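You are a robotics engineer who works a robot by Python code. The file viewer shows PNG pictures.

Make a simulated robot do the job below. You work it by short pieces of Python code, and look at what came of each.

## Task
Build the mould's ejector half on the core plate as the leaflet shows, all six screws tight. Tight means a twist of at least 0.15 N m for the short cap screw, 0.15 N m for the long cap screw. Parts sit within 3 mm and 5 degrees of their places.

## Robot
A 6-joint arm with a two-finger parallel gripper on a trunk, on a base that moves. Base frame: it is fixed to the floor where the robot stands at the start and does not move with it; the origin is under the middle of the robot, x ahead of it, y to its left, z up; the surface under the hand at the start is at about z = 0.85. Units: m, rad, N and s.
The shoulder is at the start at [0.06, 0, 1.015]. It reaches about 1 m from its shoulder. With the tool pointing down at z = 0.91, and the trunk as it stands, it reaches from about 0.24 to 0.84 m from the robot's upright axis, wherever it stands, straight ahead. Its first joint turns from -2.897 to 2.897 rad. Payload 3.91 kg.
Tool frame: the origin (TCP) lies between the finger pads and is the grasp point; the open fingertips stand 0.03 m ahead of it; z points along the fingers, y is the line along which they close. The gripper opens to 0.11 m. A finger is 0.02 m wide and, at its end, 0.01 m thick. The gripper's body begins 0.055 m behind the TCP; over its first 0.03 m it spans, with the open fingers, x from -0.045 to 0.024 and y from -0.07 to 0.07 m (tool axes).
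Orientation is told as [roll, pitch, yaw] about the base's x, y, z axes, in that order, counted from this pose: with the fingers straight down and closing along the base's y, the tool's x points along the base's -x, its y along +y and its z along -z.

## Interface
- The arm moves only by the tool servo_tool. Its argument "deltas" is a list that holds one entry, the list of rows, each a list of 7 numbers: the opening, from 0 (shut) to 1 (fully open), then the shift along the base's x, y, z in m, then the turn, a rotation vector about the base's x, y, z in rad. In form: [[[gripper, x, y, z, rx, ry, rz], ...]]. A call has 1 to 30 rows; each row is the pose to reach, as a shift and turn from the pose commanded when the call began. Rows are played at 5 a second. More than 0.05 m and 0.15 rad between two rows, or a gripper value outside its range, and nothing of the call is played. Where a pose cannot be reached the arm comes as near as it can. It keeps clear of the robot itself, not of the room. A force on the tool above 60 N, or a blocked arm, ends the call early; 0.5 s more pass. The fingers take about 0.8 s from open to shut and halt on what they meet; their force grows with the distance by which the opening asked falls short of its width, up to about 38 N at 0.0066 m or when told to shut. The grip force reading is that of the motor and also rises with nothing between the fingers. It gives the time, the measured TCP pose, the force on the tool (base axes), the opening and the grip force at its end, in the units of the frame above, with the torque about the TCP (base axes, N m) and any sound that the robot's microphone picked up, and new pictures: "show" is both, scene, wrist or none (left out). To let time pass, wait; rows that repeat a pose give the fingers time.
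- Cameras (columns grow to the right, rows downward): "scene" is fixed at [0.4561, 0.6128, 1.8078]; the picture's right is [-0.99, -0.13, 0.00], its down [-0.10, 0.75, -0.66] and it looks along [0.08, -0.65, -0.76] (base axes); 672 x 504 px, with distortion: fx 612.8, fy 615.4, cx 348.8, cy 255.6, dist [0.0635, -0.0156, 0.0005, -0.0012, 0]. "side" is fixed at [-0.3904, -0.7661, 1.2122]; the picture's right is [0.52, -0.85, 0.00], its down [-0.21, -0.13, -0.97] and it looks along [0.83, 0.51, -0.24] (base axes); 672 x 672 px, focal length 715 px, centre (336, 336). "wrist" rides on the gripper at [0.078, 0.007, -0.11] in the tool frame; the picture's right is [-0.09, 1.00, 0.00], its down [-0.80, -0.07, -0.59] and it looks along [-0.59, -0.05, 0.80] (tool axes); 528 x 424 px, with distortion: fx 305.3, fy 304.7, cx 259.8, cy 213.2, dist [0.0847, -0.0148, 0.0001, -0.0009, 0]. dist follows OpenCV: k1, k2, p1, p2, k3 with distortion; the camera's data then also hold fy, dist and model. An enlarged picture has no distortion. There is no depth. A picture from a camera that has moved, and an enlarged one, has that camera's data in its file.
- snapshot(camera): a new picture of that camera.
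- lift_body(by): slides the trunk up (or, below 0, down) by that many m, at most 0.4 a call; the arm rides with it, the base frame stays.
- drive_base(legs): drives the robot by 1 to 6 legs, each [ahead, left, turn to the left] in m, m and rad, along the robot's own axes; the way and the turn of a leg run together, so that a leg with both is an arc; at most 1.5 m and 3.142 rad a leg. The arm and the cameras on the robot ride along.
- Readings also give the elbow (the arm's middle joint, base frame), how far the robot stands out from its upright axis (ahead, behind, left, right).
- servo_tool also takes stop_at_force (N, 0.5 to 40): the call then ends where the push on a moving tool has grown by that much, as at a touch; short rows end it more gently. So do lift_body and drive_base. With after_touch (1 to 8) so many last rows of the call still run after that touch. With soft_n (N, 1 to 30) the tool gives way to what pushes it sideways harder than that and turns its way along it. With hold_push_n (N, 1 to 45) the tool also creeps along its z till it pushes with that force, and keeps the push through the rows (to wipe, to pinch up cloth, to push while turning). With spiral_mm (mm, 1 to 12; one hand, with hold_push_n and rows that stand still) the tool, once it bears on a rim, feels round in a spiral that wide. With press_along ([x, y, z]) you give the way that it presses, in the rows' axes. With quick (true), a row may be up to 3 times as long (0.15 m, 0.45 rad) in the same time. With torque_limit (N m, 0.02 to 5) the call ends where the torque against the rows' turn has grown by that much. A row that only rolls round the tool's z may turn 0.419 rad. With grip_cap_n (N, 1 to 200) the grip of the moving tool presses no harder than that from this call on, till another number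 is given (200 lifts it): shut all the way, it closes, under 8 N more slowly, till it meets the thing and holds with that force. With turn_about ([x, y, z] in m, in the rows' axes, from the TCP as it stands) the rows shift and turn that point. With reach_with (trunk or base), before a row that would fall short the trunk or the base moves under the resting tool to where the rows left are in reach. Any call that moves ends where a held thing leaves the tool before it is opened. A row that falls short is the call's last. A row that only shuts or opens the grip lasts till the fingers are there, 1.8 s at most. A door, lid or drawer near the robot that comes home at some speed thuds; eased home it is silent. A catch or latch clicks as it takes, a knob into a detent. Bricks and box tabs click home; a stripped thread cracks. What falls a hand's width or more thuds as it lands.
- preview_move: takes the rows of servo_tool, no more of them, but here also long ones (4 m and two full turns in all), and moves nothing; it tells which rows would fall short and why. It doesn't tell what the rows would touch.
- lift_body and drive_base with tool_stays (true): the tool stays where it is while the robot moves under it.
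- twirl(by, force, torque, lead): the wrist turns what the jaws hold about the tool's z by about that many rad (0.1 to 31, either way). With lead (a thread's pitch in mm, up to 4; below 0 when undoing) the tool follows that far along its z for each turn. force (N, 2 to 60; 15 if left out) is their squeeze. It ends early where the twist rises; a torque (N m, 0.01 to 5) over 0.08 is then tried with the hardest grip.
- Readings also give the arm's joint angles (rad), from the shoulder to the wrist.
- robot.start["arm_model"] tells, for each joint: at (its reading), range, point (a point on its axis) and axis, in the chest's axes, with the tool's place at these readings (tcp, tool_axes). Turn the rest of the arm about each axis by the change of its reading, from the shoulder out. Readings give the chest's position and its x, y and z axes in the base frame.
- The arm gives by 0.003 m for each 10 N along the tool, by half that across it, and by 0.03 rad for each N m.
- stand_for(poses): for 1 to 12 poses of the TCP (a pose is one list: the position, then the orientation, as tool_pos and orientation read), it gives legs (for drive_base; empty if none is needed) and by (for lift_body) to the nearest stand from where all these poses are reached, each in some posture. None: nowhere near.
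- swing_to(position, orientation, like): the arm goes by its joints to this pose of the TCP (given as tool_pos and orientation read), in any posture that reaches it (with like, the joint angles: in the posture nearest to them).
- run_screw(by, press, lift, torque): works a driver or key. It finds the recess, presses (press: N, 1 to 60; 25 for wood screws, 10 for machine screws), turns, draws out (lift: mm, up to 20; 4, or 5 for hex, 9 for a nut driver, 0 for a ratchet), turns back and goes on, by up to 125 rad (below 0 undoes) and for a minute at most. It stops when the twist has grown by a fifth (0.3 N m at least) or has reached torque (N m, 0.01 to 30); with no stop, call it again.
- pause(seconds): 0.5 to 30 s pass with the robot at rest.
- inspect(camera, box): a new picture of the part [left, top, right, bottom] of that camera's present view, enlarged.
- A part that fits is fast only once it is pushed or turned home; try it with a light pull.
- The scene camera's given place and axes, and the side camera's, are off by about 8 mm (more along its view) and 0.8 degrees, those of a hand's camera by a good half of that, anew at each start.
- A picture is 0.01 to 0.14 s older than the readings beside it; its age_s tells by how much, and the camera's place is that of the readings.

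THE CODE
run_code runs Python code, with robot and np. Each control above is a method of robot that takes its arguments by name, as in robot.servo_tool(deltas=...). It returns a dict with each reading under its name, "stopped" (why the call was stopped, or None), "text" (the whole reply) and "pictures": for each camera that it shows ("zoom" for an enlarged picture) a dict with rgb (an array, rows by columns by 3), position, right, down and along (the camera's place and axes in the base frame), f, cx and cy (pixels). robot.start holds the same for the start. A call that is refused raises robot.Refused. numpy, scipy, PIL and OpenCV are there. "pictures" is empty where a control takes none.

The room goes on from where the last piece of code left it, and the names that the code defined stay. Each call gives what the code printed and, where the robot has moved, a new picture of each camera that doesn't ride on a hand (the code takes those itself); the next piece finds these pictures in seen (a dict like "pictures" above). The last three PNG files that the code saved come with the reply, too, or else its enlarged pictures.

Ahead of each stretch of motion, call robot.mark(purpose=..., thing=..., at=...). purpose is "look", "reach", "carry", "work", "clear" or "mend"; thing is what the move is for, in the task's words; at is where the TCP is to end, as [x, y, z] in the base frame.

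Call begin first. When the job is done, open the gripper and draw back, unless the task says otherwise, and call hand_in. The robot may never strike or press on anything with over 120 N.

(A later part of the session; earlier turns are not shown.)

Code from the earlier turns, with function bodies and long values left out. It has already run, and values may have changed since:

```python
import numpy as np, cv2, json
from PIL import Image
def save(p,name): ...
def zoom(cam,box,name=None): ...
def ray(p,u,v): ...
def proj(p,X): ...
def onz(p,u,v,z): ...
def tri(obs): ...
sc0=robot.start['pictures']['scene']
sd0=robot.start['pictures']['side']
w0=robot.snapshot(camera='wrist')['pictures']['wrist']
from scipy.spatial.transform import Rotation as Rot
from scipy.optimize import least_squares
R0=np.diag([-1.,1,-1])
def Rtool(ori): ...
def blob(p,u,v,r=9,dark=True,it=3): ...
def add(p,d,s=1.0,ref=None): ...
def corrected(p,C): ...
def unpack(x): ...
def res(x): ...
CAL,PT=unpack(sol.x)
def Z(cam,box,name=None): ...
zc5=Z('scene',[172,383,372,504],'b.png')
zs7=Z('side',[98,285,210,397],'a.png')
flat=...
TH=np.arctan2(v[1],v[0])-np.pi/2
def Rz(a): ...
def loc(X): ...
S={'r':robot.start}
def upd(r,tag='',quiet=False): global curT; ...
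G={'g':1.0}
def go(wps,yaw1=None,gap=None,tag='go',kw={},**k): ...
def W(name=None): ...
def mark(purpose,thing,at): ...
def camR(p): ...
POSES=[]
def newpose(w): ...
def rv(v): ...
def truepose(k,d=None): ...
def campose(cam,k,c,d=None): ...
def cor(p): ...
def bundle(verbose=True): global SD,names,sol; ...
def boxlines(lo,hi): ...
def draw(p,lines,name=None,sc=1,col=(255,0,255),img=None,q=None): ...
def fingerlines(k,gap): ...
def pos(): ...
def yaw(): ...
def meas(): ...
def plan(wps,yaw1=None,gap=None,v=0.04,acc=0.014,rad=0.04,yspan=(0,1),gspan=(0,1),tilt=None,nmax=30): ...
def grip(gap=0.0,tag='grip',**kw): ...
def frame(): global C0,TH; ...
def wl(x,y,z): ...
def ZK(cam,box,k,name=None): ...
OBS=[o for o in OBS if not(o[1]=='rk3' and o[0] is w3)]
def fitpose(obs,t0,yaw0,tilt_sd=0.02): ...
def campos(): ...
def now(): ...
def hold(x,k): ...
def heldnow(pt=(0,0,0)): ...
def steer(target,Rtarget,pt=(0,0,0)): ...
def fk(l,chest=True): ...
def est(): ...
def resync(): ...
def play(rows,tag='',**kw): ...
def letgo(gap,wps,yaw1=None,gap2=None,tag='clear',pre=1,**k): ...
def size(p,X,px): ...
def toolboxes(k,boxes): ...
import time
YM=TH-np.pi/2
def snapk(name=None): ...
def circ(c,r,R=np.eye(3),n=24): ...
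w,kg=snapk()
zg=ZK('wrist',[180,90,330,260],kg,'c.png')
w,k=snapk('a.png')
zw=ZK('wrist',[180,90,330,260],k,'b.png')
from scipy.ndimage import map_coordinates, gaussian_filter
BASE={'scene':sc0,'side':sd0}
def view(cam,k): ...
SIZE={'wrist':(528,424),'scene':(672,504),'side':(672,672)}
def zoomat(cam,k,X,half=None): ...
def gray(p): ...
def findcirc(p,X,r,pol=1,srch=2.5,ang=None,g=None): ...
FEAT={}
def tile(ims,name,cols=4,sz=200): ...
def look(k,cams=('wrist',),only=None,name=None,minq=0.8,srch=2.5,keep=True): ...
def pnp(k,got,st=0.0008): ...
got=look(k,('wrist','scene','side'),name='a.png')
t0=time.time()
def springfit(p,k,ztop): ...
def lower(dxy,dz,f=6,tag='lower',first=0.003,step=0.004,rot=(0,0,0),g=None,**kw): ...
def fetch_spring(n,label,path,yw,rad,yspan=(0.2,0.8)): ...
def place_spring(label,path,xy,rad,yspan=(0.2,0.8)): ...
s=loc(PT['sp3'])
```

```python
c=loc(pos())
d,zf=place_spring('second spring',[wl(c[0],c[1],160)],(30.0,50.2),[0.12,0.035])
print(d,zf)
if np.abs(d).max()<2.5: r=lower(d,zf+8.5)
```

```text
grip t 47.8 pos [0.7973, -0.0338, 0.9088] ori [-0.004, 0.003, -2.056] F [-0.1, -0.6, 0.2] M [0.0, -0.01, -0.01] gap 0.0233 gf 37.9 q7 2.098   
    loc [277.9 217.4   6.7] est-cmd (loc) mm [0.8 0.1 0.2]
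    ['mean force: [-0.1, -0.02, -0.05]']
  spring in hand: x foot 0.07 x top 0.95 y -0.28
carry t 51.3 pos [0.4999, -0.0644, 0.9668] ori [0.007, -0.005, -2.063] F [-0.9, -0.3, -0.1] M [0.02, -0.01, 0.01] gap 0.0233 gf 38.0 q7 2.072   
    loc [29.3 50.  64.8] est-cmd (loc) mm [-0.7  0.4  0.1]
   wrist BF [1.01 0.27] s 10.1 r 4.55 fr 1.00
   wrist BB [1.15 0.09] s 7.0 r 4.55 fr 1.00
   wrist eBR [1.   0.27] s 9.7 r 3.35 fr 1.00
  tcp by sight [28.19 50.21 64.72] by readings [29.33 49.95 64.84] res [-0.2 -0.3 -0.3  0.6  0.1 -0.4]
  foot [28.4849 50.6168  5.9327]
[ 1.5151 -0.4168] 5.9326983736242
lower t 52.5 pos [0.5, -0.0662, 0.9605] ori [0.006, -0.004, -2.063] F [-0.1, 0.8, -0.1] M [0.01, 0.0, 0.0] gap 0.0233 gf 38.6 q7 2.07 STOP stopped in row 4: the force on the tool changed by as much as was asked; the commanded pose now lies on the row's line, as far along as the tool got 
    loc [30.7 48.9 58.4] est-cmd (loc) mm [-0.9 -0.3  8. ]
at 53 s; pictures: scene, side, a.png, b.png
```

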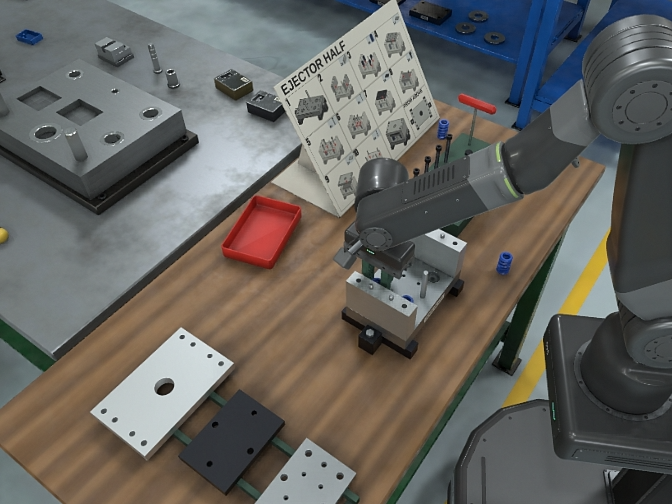

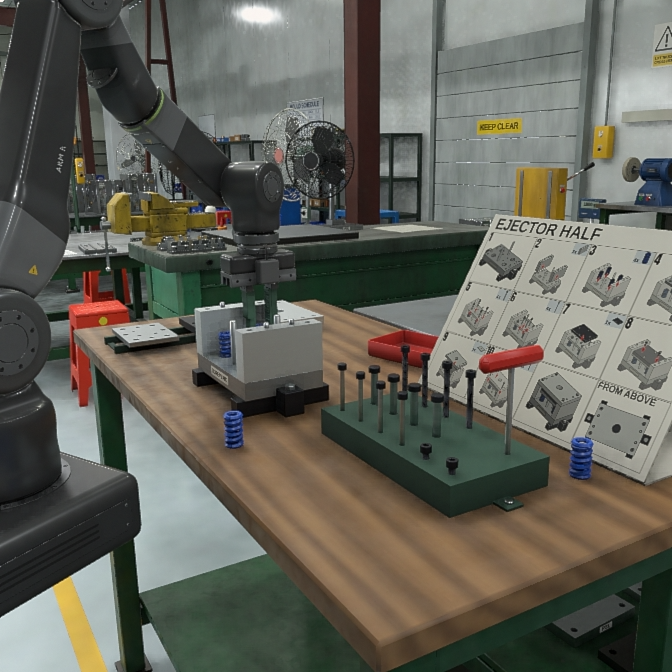

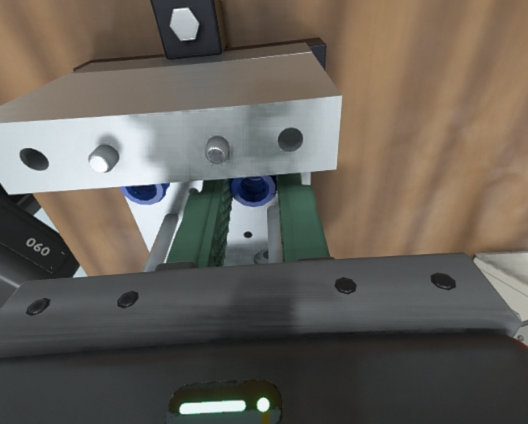

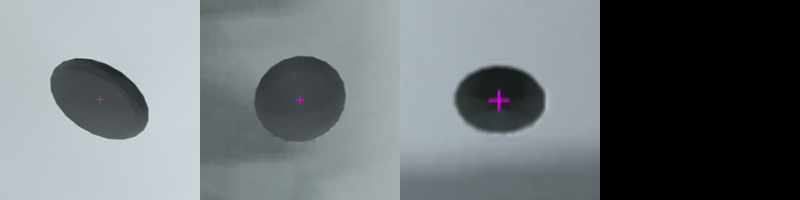

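```python
w,k=snapk('a.png'); got=look(k,name='b.png'); t,Rt=pnp(k,got)
print(loc(t+Rt@np.array([0.6,0,58.8])/1000), Rot.from_matrix(Rz(TH).T@Rt@R0.T@Rz(np.pi/2)).as_rotvec())
zw=ZK('wrist',[180,90,330,260],k,'c.png'); springfit(zw,k,14.8)
for n in('sBL','sBR','sFR','eBL','eFR','gB','gF'): print(n,loc(PT[n]))
```

```text
wrist BF [1.   0.88] s 9.7 r 4.50 fr 1.00
   wrist BB [0.49 0.92] s 5.4 r 4.55 fr 0.90
   wrist eBR [0.45 0.76] s 9.3 r 3.35 fr 1.00
  tcp by sight [30.19 49.71 58.33] by readings [30.66 48.9  58.36] res [-0.3 -0.1 -0.1  0.1  0.3 -0.3]
[30.5187 50.1305 -0.4722] [-0.0031 -0.0055 -0.0038]
  spring in hand: x foot -29.92 x top 0.90 y 0.11
sBL [29.7127 50.0894 -0.0736]
sBR [ 29.7437 -50.4157   0.0346]
sFR [-30.3883 -50.0092   0.2046]
eBL [15.916  20.8655  0.041 ]
eFR [-16.0048 -20.9794  -0.0481]
gB [36.6631 -0.1326 67.7361]
gF [-37.0334   0.0631  68.0107]
at 53 s; pictures: a.png, b.png, c.png
```

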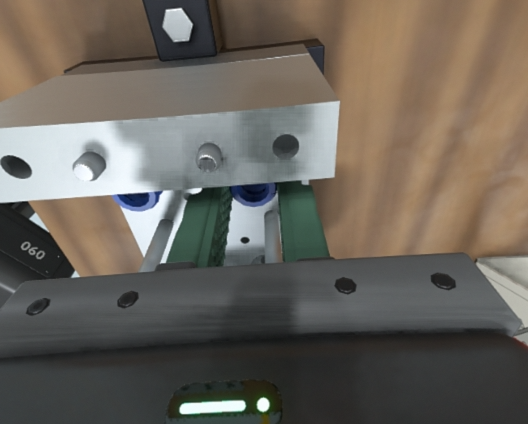

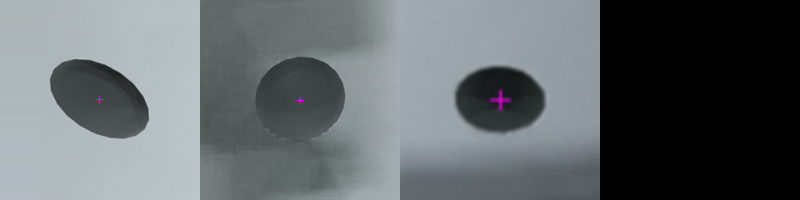

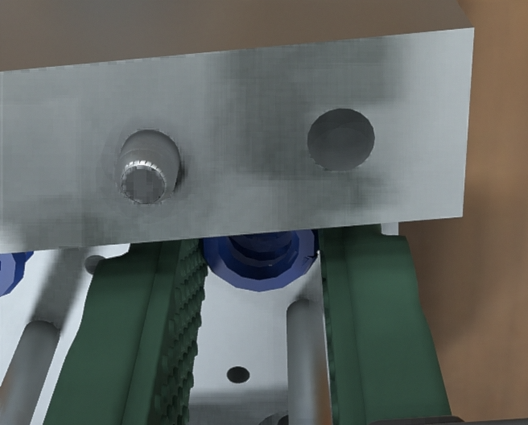

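```python
mark('mend','second spring',wl(30,50,53.4))
r=lower((-0.8,0.1),8.5,first=0.0003,step=0.003)
```

```text
lower t 54.0 pos [0.5004, -0.0651, 0.9555] ori [0.006, -0.004, -2.063] F [0.6, -0.7, 0.0] M [0.03, 0.02, 0.03] gap 0.0233 gf 38.4 q7 2.072 STOP stopped in row 4: the force on the tool changed by as much as was asked; the commanded pose now lies on the row's line, as far along as the tool got 
    loc [30.5 49.7 53.7] est-cmd (loc) mm [0.7 0.7 3.9]
at 54 s; pictures: scene, side
```

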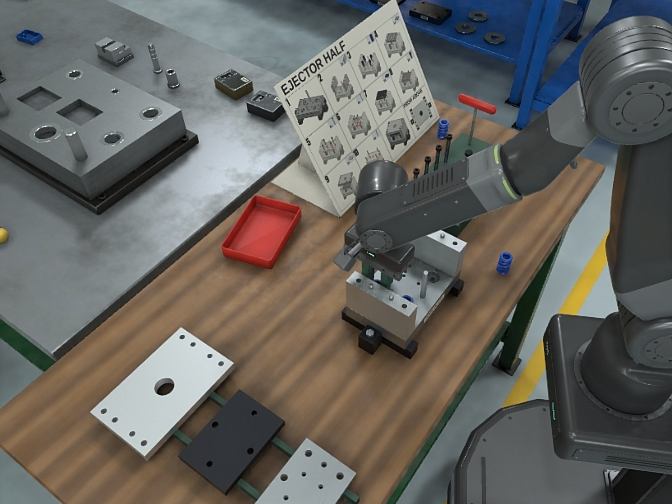

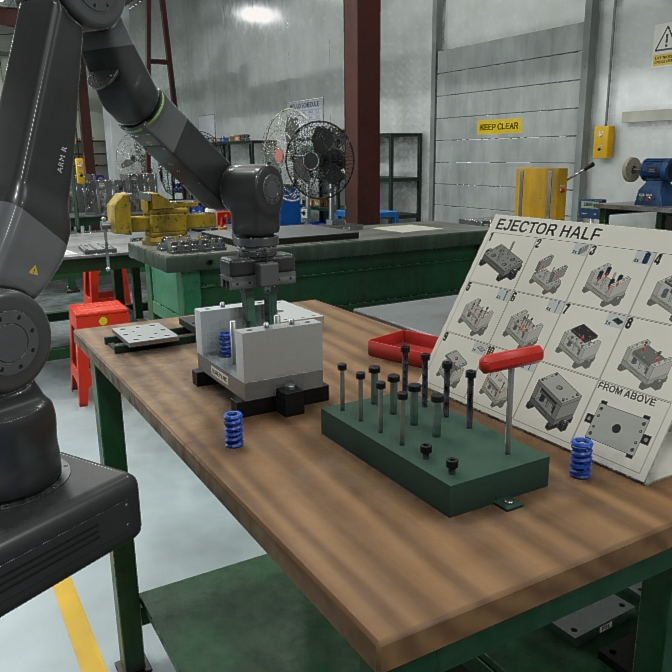

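```python
s=loc(PT['sp2']); c=loc(pos())
print(robot.preview_move(deltas=[plan([wl(c[0],c[1],150),wl(s[0],s[1],135),wl(s[0],s[1],6.5)],YM,0.044).tolist()])['text'])
fetch_spring('sp2','third spring',[wl(s[0],s[1],140)],YM,[0.03,0.06])
```

```text
every row is in reach
open t 54.7 pos [0.5007, -0.0657, 0.9557] ori [0.006, -0.004, -2.063] F [0.1, 0.2, -0.1] M [0.01, 0.03, 0.01] gap 0.0361 gf 0.1 q7 2.07   
    loc [30.9 49.6 53.7] est-cmd (loc) mm [ 0.4 -0.1 -0.1]
    ['mean force: [-0.13, 0.08, 0.37]']
to sp2 t 58.0 pos [0.2612, -0.2022, 0.9084] ori [-0.003, 0.001, -2.054] F [-0.4, -0.4, 0.8] M [0.01, -0.02, 0.01] gap 0.0433 gf 0.0 q7 1.499   
    loc [-116.5 -184.1    6.4] est-cmd (loc) mm [-0.9 -2.4 -0.1]
  spring in hand: x foot 1.79 x top 2.63 y 0.50
at 58 s; pictures: scene, side, a.png
```

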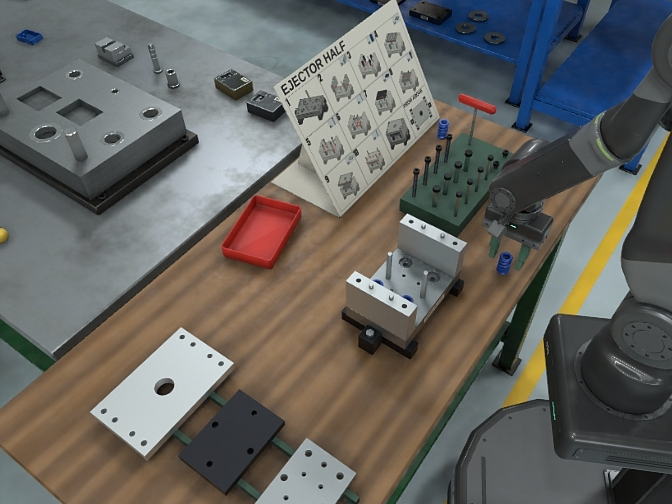

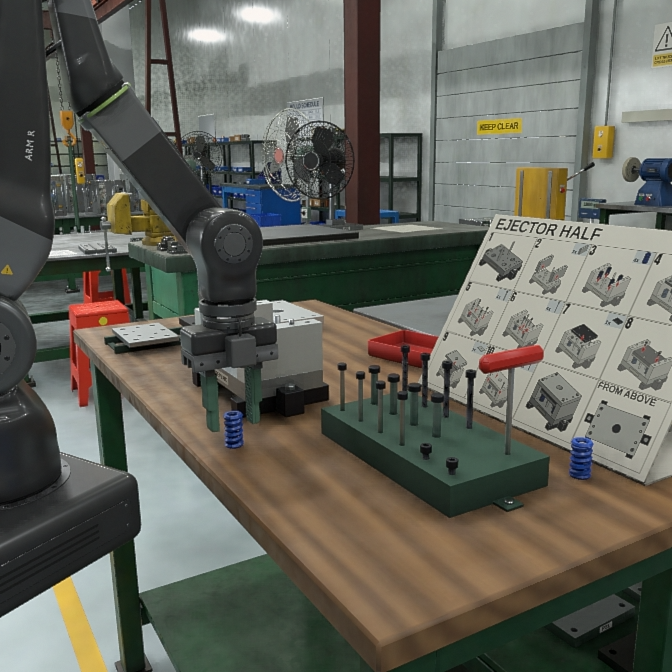

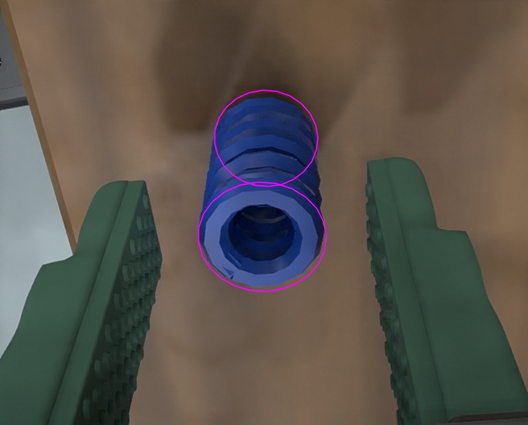

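```python
c=loc(pos())
d,zf=place_spring('third spring',[wl(c[0],c[1],160)],(-30.1,-50.2),[0.05,0.035])
print(d,zf)
if np.abs(d).max()<2.5: r=lower(d*0.9,zf+8.5,f=8)
```

```text
grip t 59.3 pos [0.2614, -0.2017, 0.9085] ori [-0.003, 0.001, -2.054] F [-1.2, -0.3, 1.3] M [0.0, -0.02, -0.03] gap 0.0234 gf 38.0 q7 1.501   
    loc [-116.5 -183.6    6.7] est-cmd (loc) mm [-0.9 -1.8  0.2]
    ['mean force: [-0.19, 0.03, 0.29]']
  spring in hand: x foot 1.30 x top 2.00 y -0.67
carry t 62.3 pos [0.4002, -0.1256, 0.968] ori [-0.001, 0.001, -2.063] F [0.1, 0.2, -0.9] M [-0.02, -0.02, -0.04] gap 0.0234 gf 38.1 q7 1.894   
    loc [-29.7 -50.7  66.1] est-cmd (loc) mm [0.4 1.3 1.4]
   wrist eFR [-0.17  0.89] s 6.9 r 3.35 fr 1.00
   wrist eBR [-0.25  0.94] s 8.2 r 3.35 fr 1.00
  tcp by sight [-30.2  -49.81  66.01] by readings [-29.75 -50.69  66.15] res [ 0.  -0.   0.  -0.2]
  foot [-30.3014 -48.1118   7.2266]
[ 0.2014 -2.0882] 7.226619182648108
lower t 64.1 pos [0.3997, -0.1262, 0.9544] ori [-0.001, 0.001, -2.063] F [0.1, -0.2, 2.0] M [0.01, -0.03, 0.01] gap 0.0234 gf 38.0 q7 1.887 STOP stopped in row 5: the force on the tool changed by as much as was asked; the commanded pose now lies on the row's line, as far along as the tool got 
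    loc [-29.7 -51.9  52.5] est-cmd (loc) mm [0.2 1.9 3.4]
at 64 s; pictures: scene, side, a.png, b.png
```

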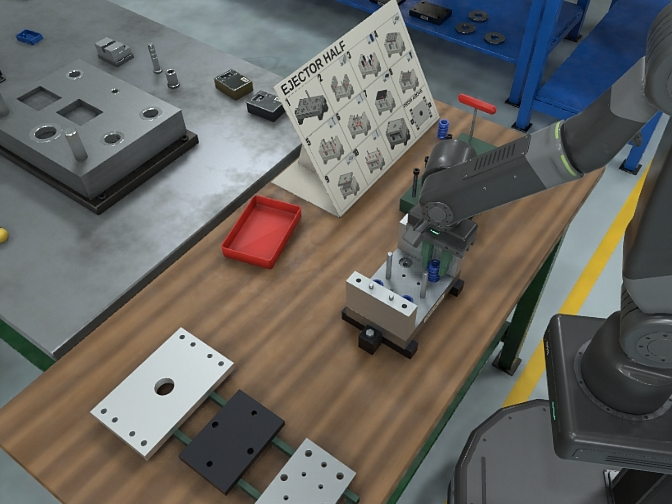

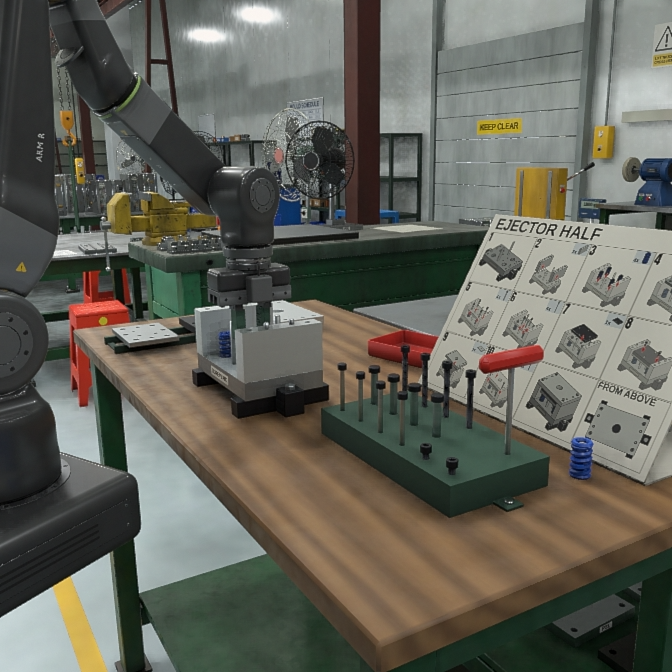

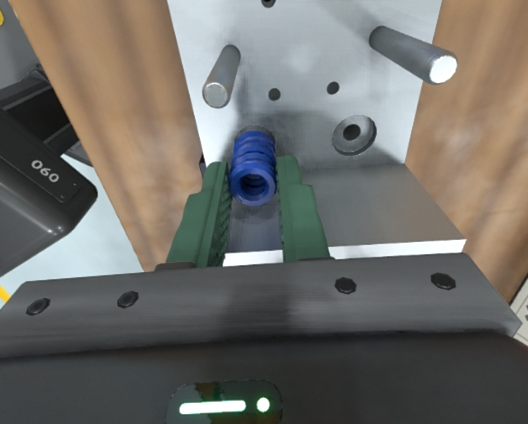

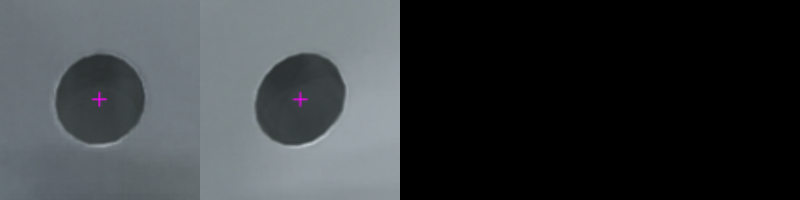

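```python
def handboxes(gap):
    h=gap*500
    return [([-24,-57,-105],[24,57,-55]),([-45,-20,-100],[-24,20,-58]),([68,-10,-145],[110,24,-105]),([-36,-36,-140],[36,36,-103]),([-48,-48,-260],[48,48,-138]),
            ([-10,h,0],[10,h+10,30]),([-10,-h-10,0],[10,-h,30]),([-11,h,-55],[11,h+15,0]),([-11,-h-15,-55],[11,-h,0])]
def boxpts(lo,hi,st=4):
    g=[np.linspace(a,b,max(2,int((b-a)/st)+1)) for a,b in zip(lo,hi)]; return np.stack(np.meshgrid(*g),-1).reshape(-1,3)
OBST={'handle':boxpts([59,-455,83],[151,-437,104]),'shaft':boxpts([101,-450,-16],[109,-442,83]),
      'leaflet':np.array([[231+0.555*(z+50),y,z] for z in range(-50,216,6) for y in range(-536,-113,6)],float),
      'spacerA':boxpts([-63,-98,0],[63,-71.5,72]),'spacerB':boxpts([-63,71.5,0],[63,98,72]),
      'dowels':np.vstack([boxpts([x-4,y-4,72],[x+4,y+4,80]) for x in(-20,20) for y in(-84.7,84.7)]),
      'guides':np.vstack([boxpts([x-5,-5,0],[x+5,5,68]) for x in(-37,37)])}
for n,r_ in [('L%d'%i,6.6) for i in(1,2,3,4)]+[('P%d'%i,7.5) for i in(1,2,3,4)]+[('E%d'%i,6) for i in(1,2,3,4)]+[('S1',6.6),('S2',6.6)]:
    c=loc(PT[n]); OBST[n]=boxpts([c[0]-r_,c[1]-r_,-16],[c[0]+r_,c[1]+r_,c[2]])
def clearance(rows,held=None,skip=()):
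    rows=np.vstack([[G['g'],0,0,0,0,0,0],rows]); out={}
    for i in range(len(rows)-1):
        for a in(0.33,0.67,1):
            r=rows[i]*(1-a)+rows[i+1]*a; t=loc(pos()+r[1:4]); R=Rz(TH).T@rv(r[4:])@S['Rc']
            for n,P in OBST.items():
                if n in skip: continue
                Q=(P-t)@R
                for lo,hi in handboxes(r[0]*0.11)+([held] if held else []):
                    dd=np.linalg.norm(np.maximum(np.maximum(np.array(lo)-Q,Q-np.array(hi)),0),axis=1).min()
                    if dd<out.get(n,(1e9,))[0]: out[n]=(round(dd,1),i)
    return {n:v for n,v in out.items() if v[0]<25}
s=loc(PT['sp4']); c=loc(pos())
for yw in(TH-0.6,TH-0.8,TH-1.0):
    rows=plan([wl(c[0],c[1],165),wl(s[0],s[1],160),wl(s[0],s[1],6.5)],yw,0.044,rad=[0.04,0.035],yspan=(0.2,0.75))
    print(yw-TH,len(rows),clearance(rows))
print(robot.preview_move(deltas=[rows.tolist()])['text'])
```

```text
-0.6000000000000001 20 {'handle': (np.float64(7.5), 19), 'spacerA': (np.float64(8.5), 0), 'dowels': (np.float64(17.7), 0)}
-0.8 20 {'handle': (np.float64(8.0), 19), 'leaflet': (np.float64(23.0), 19), 'spacerA': (np.float64(8.5), 0), 'dowels': (np.float64(17.7), 0)}
-1.0 20 {'handle': (np.float64(6.1), 19), 'leaflet': (np.float64(20.8), 19), 'spacerA': (np.float64(8.5), 0), 'dowels': (np.float64(17.7), 0)}
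every row is in reach
at 64 s; pictures: scene, side
```

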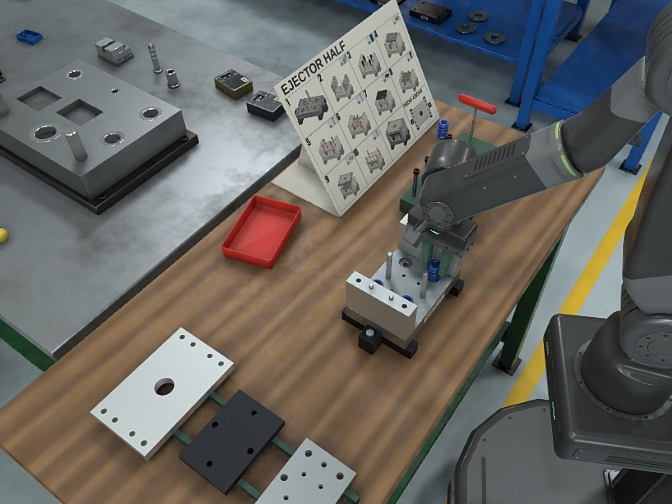

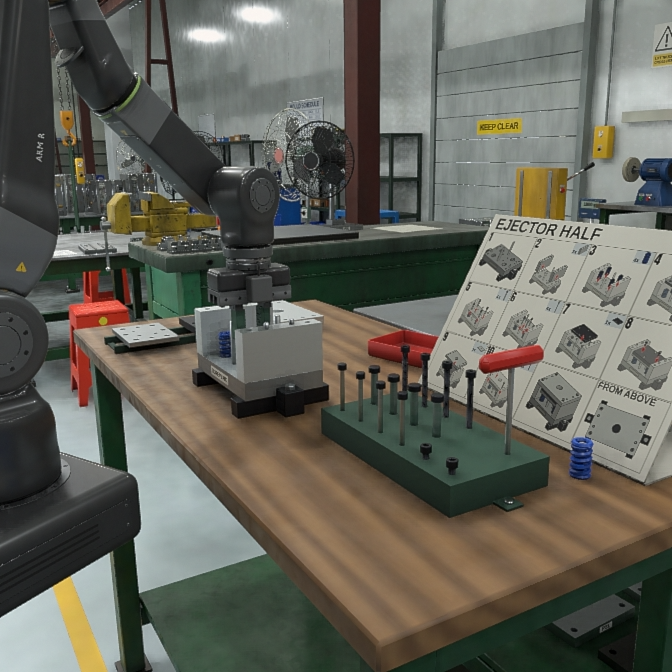

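```python
mark('clear','third spring',wl(c[0],c[1],130))
grip(0.036,'open'); resync(); c=loc(pos())
mark('reach','fourth spring',wl(s[0],s[1],8)); S['last']='fourth spring'
go([wl(c[0],c[1],165),wl(s[0],s[1],160),wl(s[0],s[1],8.5)],TH-0.75,0.044,rad=[0.04,0.035],yspan=(0.2,0.7),gspan=(0.25,0.6),acc=0.011,tag='to sp4')
w,k=snapk('b.png'); zw=ZK('wrist',[180,90,330,260],k)
draw(zw,circ(PT['sp4'],12.2)+circ(PT['sp4']-[0,0,.044],12.2),'a.png',1)
print(springfit(zw,k,loc(est())[2]+8.1))
```

```text
open t 64.9 pos [0.3997, -0.1258, 0.9546] ori [-0.003, 0.001, -2.063] F [0.2, -0.1, 0.4] M [0.03, -0.01, -0.01] gap 0.0357 gf 0.0 q7 1.888   
    loc [-30.  -51.7  52.6] est-cmd (loc) mm [-0.3  0.3  0.1]
    ['mean force: [0.02, -0.2, 0.75]']
to sp4 t 70.0 pos [0.3943, -0.6032, 0.9107] ori [0.004, -0.003, -1.241] F [-0.1, -0.2, -0.4] M [0.02, 0.03, -0.05] gap 0.0436 gf 0.0 q7 0.269   
    loc [ 189.3 -476.     9. ] est-cmd (loc) mm [-0.6  0.   0.5]
  spring in hand: x foot -0.14 x top 0.30 y -0.53
(np.float64(-0.1350558195335339), np.float64(0.30176339940744057), np.float64(-0.5300109027031707))
at 70 s; pictures: scene, side, b.png, a.png
```

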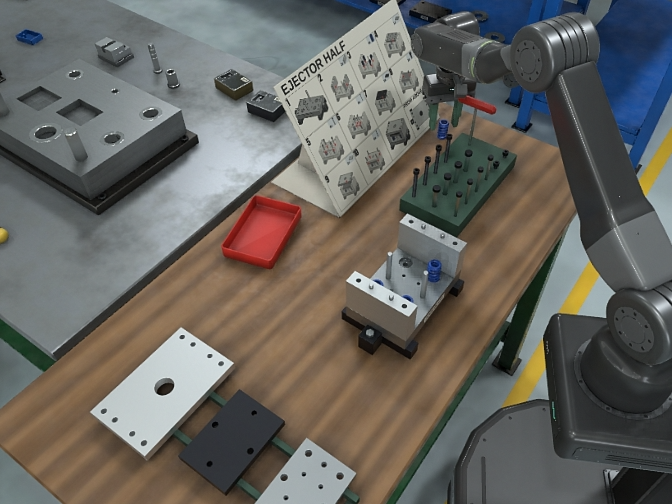

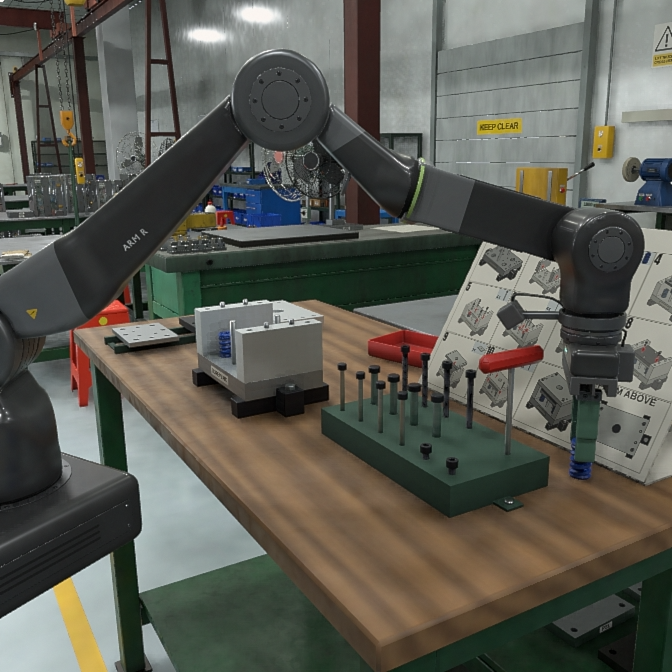

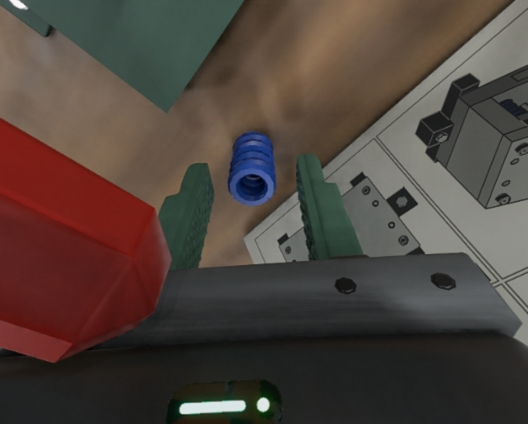

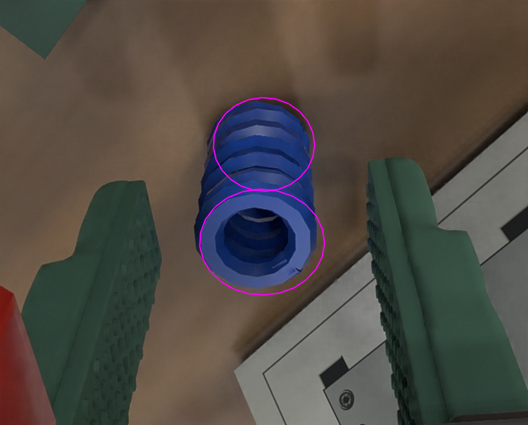

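```python
c=loc(pos())
rows=plan([wl(c[0],c[1],175),wl(30,-50,160),wl(30,-50,67)],YM,0.024,rad=[0.04,0.035],yspan=(0.3,0.8))
g_=G['g']; G['g']=0.024/0.11; rows[:,0]=G['g']; print(clearance(rows,([-12,-12,17],[12,12,61]))); G['g']=g_
FEAT['gF']=(3.8,-1); FEAT['gB']=(3.8,-1)
d,zf=place_spring('fourth spring',[wl(c[0],c[1],175)],(29.9,-50.2),[0.04,0.035],yspan=(0.3,0.8))
print(d,zf)
if np.abs(d).max()<2.5: r=lower(d*0.9,zf+8.5,f=8)
```

```text
{'handle': (np.float64(11.6), 5), 'leaflet': (np.float64(24.3), 0), 'spacerA': (np.float64(7.1), 17), 'dowels': (np.float64(10.3), 16)}
grip t 71.1 pos [0.3936, -0.6038, 0.9118] ori [0.004, 0.0, -1.242] F [0.4, -0.5, 0.3] M [-0.03, -0.01, 0.02] gap 0.0238 gf 37.8 q7 0.269   
    loc [ 188.8 -477.     9.9] est-cmd (loc) mm [-1.1 -1.   1.4]
    ['mean force: [0.02, 0.08, 0.02]']
  spring in hand: x foot -0.78 x top -0.37 y 0.15
carry t 75.7 pos [0.4538, -0.153, 0.9696] ori [-0.003, 0.0, -2.059] F [0.0, -0.3, -0.1] M [0.0, 0.0, 0.02] gap 0.0238 gf 38.0 q7 1.843   
    loc [ 31.  -50.3  67.7] est-cmd (loc) mm [ 1.1 -0.5 -0.3]
   wrist eFR [0.19 0.66] s 5.7 r 3.40 fr 1.00
   wrist eFL [0.22 0.85] s 7.6 r 3.35 fr 1.00
   wrist eBR [0.04 0.73] s 8.6 r 3.40 fr 1.00
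   wrist eBL [0.1  0.75] s 6.7 r 3.40 fr 0.81
   wrist gF [0.56 0.41] s 5.5 r 3.95 fr 1.00
   wrist gB [0.12 0.41] s 3.9 r 4.00 fr 0.83
  tcp by sight [ 30.96 -49.79  67.89] by readings [ 31.   -50.26  67.67] res [ 0.1 -0.4  0.5 -0.5  0.3 -0.9  0.3  0.4 -0.6  0.5 -0.5  0.7]
  foot [ 30.7693 -50.3668   5.905 ]
[-0.8693  0.1668] 5.904991819287052
lower t 77.3 pos [0.4541, -0.1519, 0.9567] ori [-0.003, -0.008, -2.06] F [-1.5, -2.4, -0.1] M [-0.08, 0.06, 0.0] gap 0.0238 gf 38.2 q7 1.855 STOP stopped in row 4: the force on the tool changed by as much as was asked; the commanded pose now lies on the row's line, as far along as the tool got 
    loc [ 30.5 -49.6  54.7] est-cmd (loc) mm [ 1.4 -0.1  1.1]
at 77 s; pictures: scene, side, a.png, b.png
```

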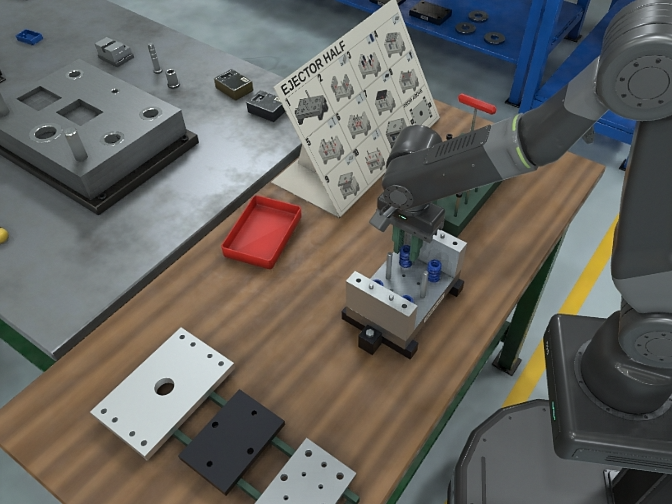

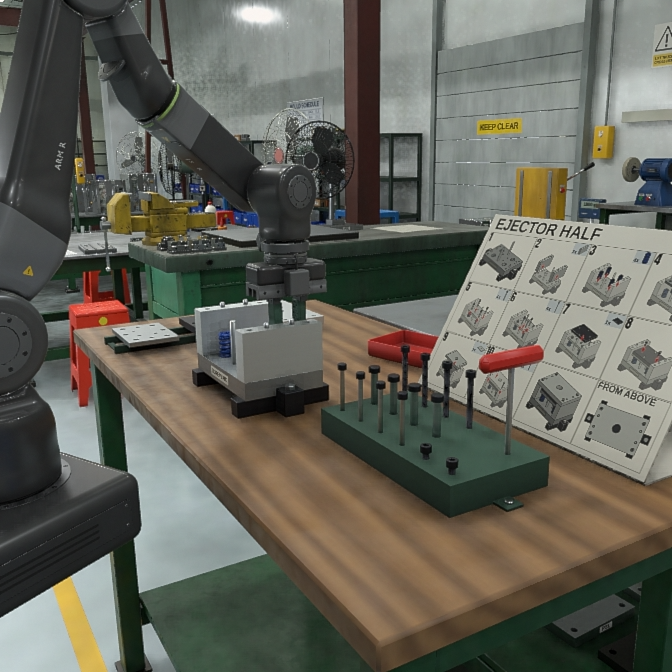

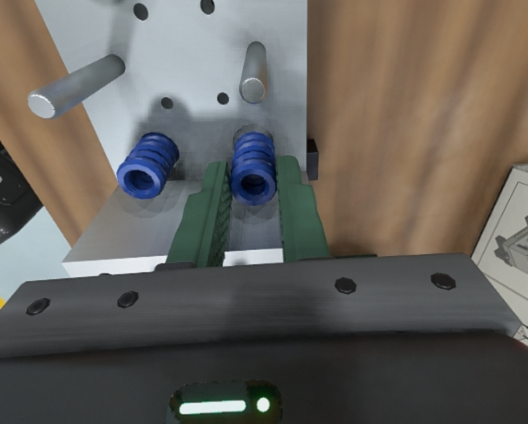

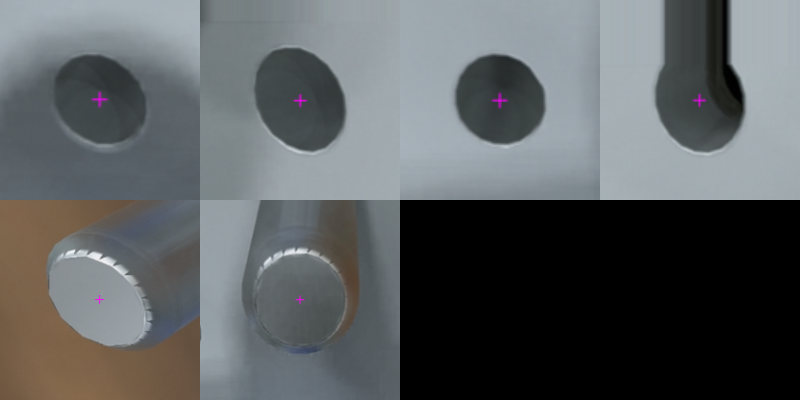

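```python
bundle(False); frame()
Hc=np.mean([PT[n] for n in('meBR','meFR','meBL','meFL')],0); h=loc(Hc); v=PT['mpBL']-PT['mpBR']; print(h,np.arctan2(v[1],v[0])-np.pi/2-TH)
q=cor(zs7); print('cross member',loc(tri([(q,94,346),(cor(zc5),607,456)])[0]))
c=loc(pos()); mark('clear','fourth spring',wl(c[0],c[1],130))
grip(0.036,'open'); resync(); c=loc(pos())
mark('reach','holed plate',wl(h[0],h[1],-9))
go([wl(c[0],c[1],150),wl(h[0],h[1],125),wl(h[0],h[1],-8.5)],YM,0.11,rad=[0.03,0.08],gspan=(0.25,0.7),tag='toH')
w,k=snapk('a.png')
for n in('meBR','meFR','meBL','meFL'): FEAT[n]=(3.7,1)
for n in('mpBR','mpFR','mpBL','mgB','mgF'): FEAT[n]=(5.6,1)
FEAT['msR']=(4.4,1)
got=look(k,only=[n for n in FEAT if n[0]=='m'],name='b.png',minq=0.7); pnp(k,got)
```

```text
[-70.0128 390.1767 -27.0168] -0.00019735843564583355
cross member [-137.6371  359.3743  -31.8296]
open t 78.9 pos [0.4535, -0.1523, 0.9558] ori [0.004, -0.004, -2.062] F [0.3, 0.0, -0.3] M [-0.03, -0.01, 0.02] gap 0.0356 gf 0.0 q7 1.854   
    loc [ 30.2 -49.3  53.9] est-cmd (loc) mm [-0.4  0.1 -0.7]
    ['mean force: [-0.46, -0.34, 0.08]']
toH t 83.6 pos [0.5739, 0.2832, 0.893] ori [-0.001, 0.005, -2.056] F [-0.7, -0.4, 0.3] M [-0.03, 0.02, 0.03] gap 0.109 gf 0.1 q7 2.669   
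    loc [-68.4 391.7  -9.1] est-cmd (loc) mm [ 1.6  1.5 -0.6]
   wrist meBR [ 1.15 -0.01] s 7.7 r 3.65 fr 0.98
   wrist meFR [ 0.99 -0.05] s 8.1 r 3.70 fr 1.00
   wrist meBL [1.16 0.03] s 6.7 r 3.60 fr 0.98
   wrist meFL [ 1.21 -0.07] s 7.3 r 3.60 fr 1.00
   wrist mpBL [1.11 0.12] s 6.5 r 5.60 fr 1.00
   wrist mgB [ 1.09 -0.16] s 7.4 r 5.50 fr 1.00
   wrist mgF [ 1.22 -0.16] s 6.6 r 5.60 fr 0.94
  tcp by sight [-69.87 391.62  -8.73] by readings [-68.44 391.68  -9.12] res [-0.4 -0.4  1.1 -0.2 -0.3 -0.4 -0.2  0.2 -0.  -0.6 -0.1  0.9 -0.2  0.6]
at 84 s; pictures: scene, side, a.png, b.png
```

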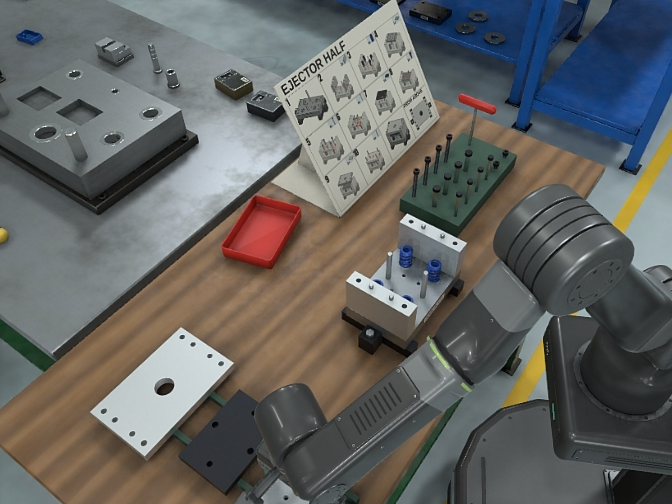

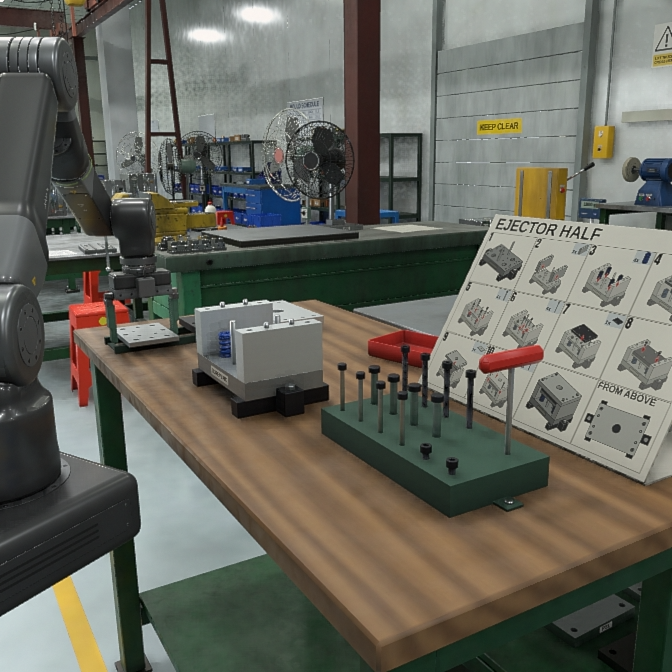

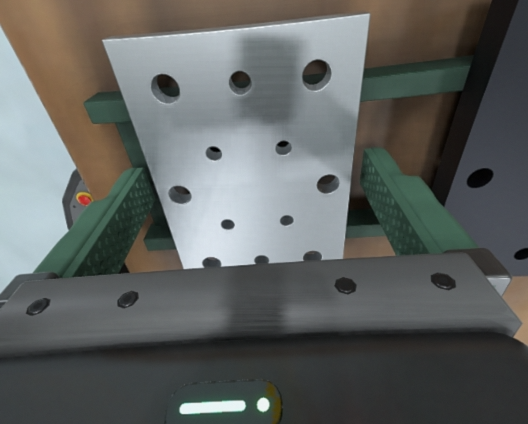

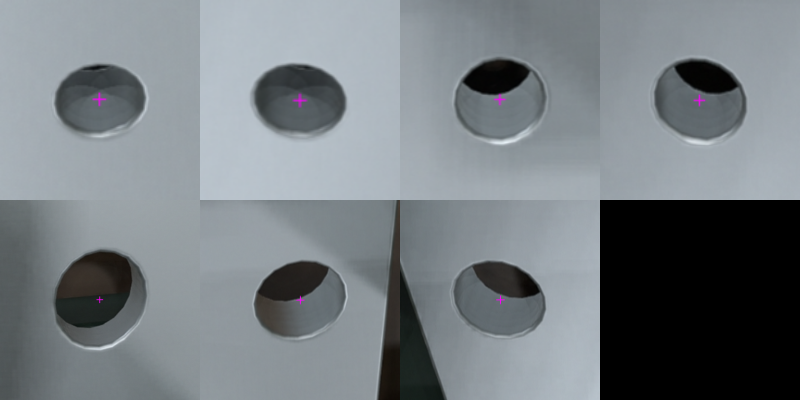

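```python
grip()
MH={'eBR':(16,-21,3.65),'eFR':(-16,-21,3.65),'eBL':(16,21,3.65),'eFL':(-16,21,3.65),'pBL':(30.1,50.1,5.6),'pFL':(-30.1,50.1,5.6),'sL':(0,50.1,4.4),'gB':(36.9,0,5.55),'gF':(-36.9,0,5.55),
    'pBR':(30.1,-50.1,5.6),'pFR':(-30.1,-50.1,5.6),'sR':(0,-50.1,4.4)}
def partpose(k,model,t0,R0_,cams=('wrist',),name=None,minq=0.75,srch=2.5,tilt_sd=0.004,z_sd=0.001,pol=1):
    obs=[]; ims=[]
    for cam in cams:
        for n,(x,y,r) in model.items():
            X=t0+R0_@np.array([x,y,0])/1000; p=zoomat(cam,k,X)
            if p is None: continue
            uv,sh,s,rr,fr,pxmm=findcirc(p,X,r,pol,srch)
            if fr>=minq and s>2.5 and 8<uv[0]<p['rgb'].shape[1]-8 and 8<uv[1]<p['rgb'].shape[0]-8:
                obs.append((cor(p),np.array([x,y,0]),uv,np.hypot(0.6,0.1*pxmm),cam+':'+n))
                im=np.asarray(p['rgb']).astype(np.uint8).copy(); cv2.drawMarker(im,(int(round(uv[0])),int(round(uv[1]))),(255,0,255),0,9,1)
                h=int(pxmm*r*2.2); ims.append(cv2.getRectSubPix(im,(2*h,2*h),(float(uv[0]),float(uv[1]))))
    if name and ims: tile(ims,name,sz=160)
    def f(x):
        R=rv(x[3:])@R0_; return np.concatenate([(proj(q,t0+x[:3]+R@X/1000)-uv)/s for q,X,uv,s,_ in obs]+[x[3:5]/tilt_sd,x[2:3]/z_sd,x[:2]/0.005,x[5:]/0.03])
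    s=least_squares(f,np.zeros(6),x_scale=0.001,loss='soft_l1',f_scale=1.5)
    print('  ',[o[4] for o in obs],np.round(s.fun[:-6],1))
    t,R=t0+s.x[:3],rv(s.x[3:])@R0_
    print('   part at',np.round(loc(t),2),'rot',Rot.from_matrix(Rz(TH).T@R).as_rotvec()); return t,R
w,kg=snapk(); tH,RH=partpose(kg,MH,Hc,Rz(TH))
t,Rt=truepose(kg); HELD=(Rt.T@(tH-t),Rt.T@RH); print(HELD[0]*1000)
mark('carry','holed plate',wl(0,0,66)); resync(); c=loc(pos())
off=Rz(TH).T@(Rz(YM)@R0@HELD[0])*1000; print(off)
go([wl(c[0],c[1],132),wl(-off[0],-off[1],130),wl(-off[0],-off[1],77+9-off[2])],YM,rad=[0.1,0.018],acc=0.012,tag='carry')
w,k=snapk('a.png'); got=look(k,only=['AF','AB','BF','BB'],name='b.png'); t,Rt=pnp(k,got)
tH,RH=partpose(k,MH,t+Rt@HELD[0],Rt@HELD[1],cams=('wrist','scene'),name='c.png')
```

```text
grip t 84.7 pos [0.5734, 0.283, 0.8928] ori [0.001, 0.003, -2.058] F [1.8, -0.1, -0.5] M [0.18, 0.11, -0.07] gap 0.096 gf 37.8 q7 2.672   
    loc [-69.  391.   -9.5] est-cmd (loc) mm [ 1.   0.8 -1. ]
    ['mean force: [-0.32, 0.39, 0.51]']
   ['wrist:eBR', 'wrist:eFR', 'wrist:eBL', 'wrist:eFL', 'wrist:pBL', 'wrist:pFL', 'wrist:sL', 'wrist:gB', 'wrist:gF'] [ 0.1  0.   0.  -0.2 -0.3  0.4 -0.2  1.   0.2 -0.8 -0.2  0.2  0.8 -0.7 -0.9  0.1  0.4  0. ]
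   part at [-69.01 389.45 -27.5 ] rot [-0.0002 -0.0012 -0.    ]
[-1.615   0.0892 18.2647]
[  0.0906  -1.6149 -18.2647]
carry t 88.9 pos [0.4506, -0.0937, 1.0063] ori [-0.002, 0.003, -2.056] F [0.4, -0.6, -9.5] M [-0.03, -0.01, 0.01] gap 0.096 gf 38.0 q7 1.983   
    loc [ -0.1   1.6 104.6] est-cmd (loc) mm [ 0.  -0.1  0.3]
  tcp by sight [ -0.3    1.22 104.62] by readings [ -0.08   1.56 104.56] res []
   ['wrist:eBR', 'wrist:eFR', 'wrist:eBL', 'wrist:eFL', 'wrist:pBL', 'wrist:pFL', 'wrist:sL', 'wrist:gB', 'wrist:gF', 'scene:eBR', 'scene:eFR', 'scene:eBL', 'scene:eFL', 'scene:pBL', 'scene:sL', 'scene:gB', 'scene:gF'] [-1.  -0.2 -0.6 -0.7 -1.   0.5 -0.1  0.7 -1.4  0.2  0.3  0.7 -0.4  0.4 -2.4  0.3  0.8 -0.8 -1.1 -0.4 -1.3 -0.4 -1.2 -0.  -1.3 -0.1 -1.8 -0.  -1.  -1.1 -0.6
 -0.  -1.9 -0.6]
   part at [-0.35 -0.56 85.81] rot [-0.0043  0.0003  0.0004]
at 89 s; pictures: scene, side, a.png, c.png
```

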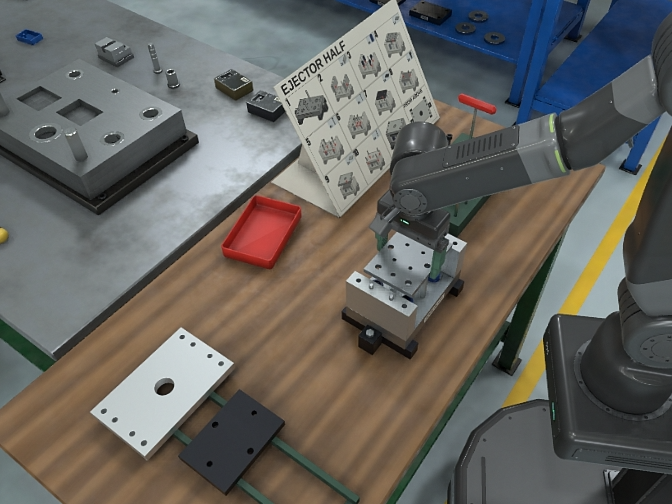

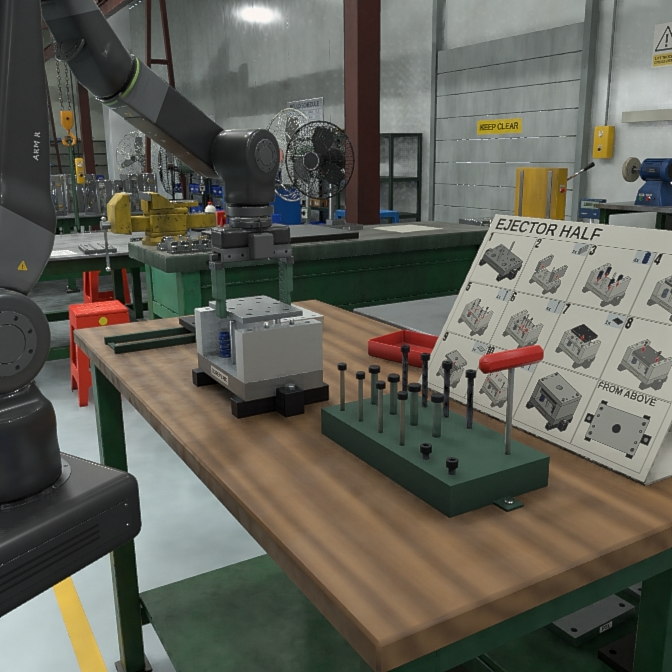

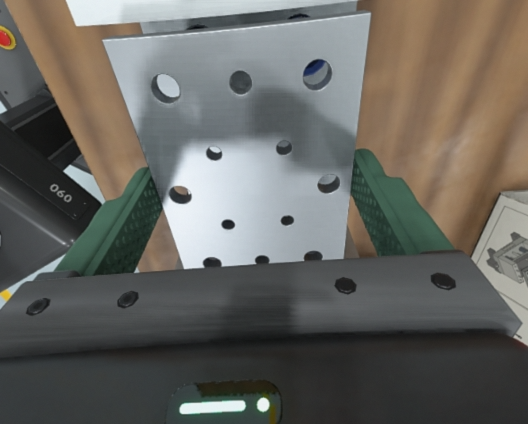

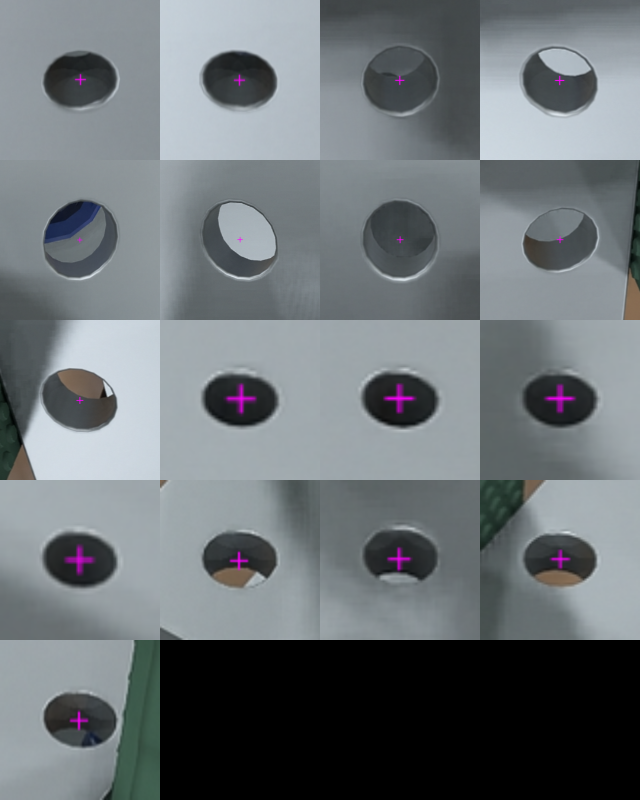

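```python
r=lower((0.3,0.5),43,f=12,rot=Rz(TH)@np.array([0.003,0,0]),step=0.005)
Z('side',[185,280,345,420],'a.png'); W('b.png')
```

```text
lower t 90.4 pos [0.4502, -0.0926, 0.9968] ori [-0.002, 0.001, -2.056] F [-0.8, 0.6, -7.5] M [0.0, -0.05, 0.02] gap 0.096 gf 37.8 q7 1.984 STOP stopped in row 5: the force on the tool changed by as much as was asked; the commanded pose now lies on the row's line, as far along as the tool got 
    loc [-0.7  2.3 94.4] est-cmd (loc) mm [-0.9  0.2 33.1]
at 90 s; pictures: scene, side, a.png, b.png
```

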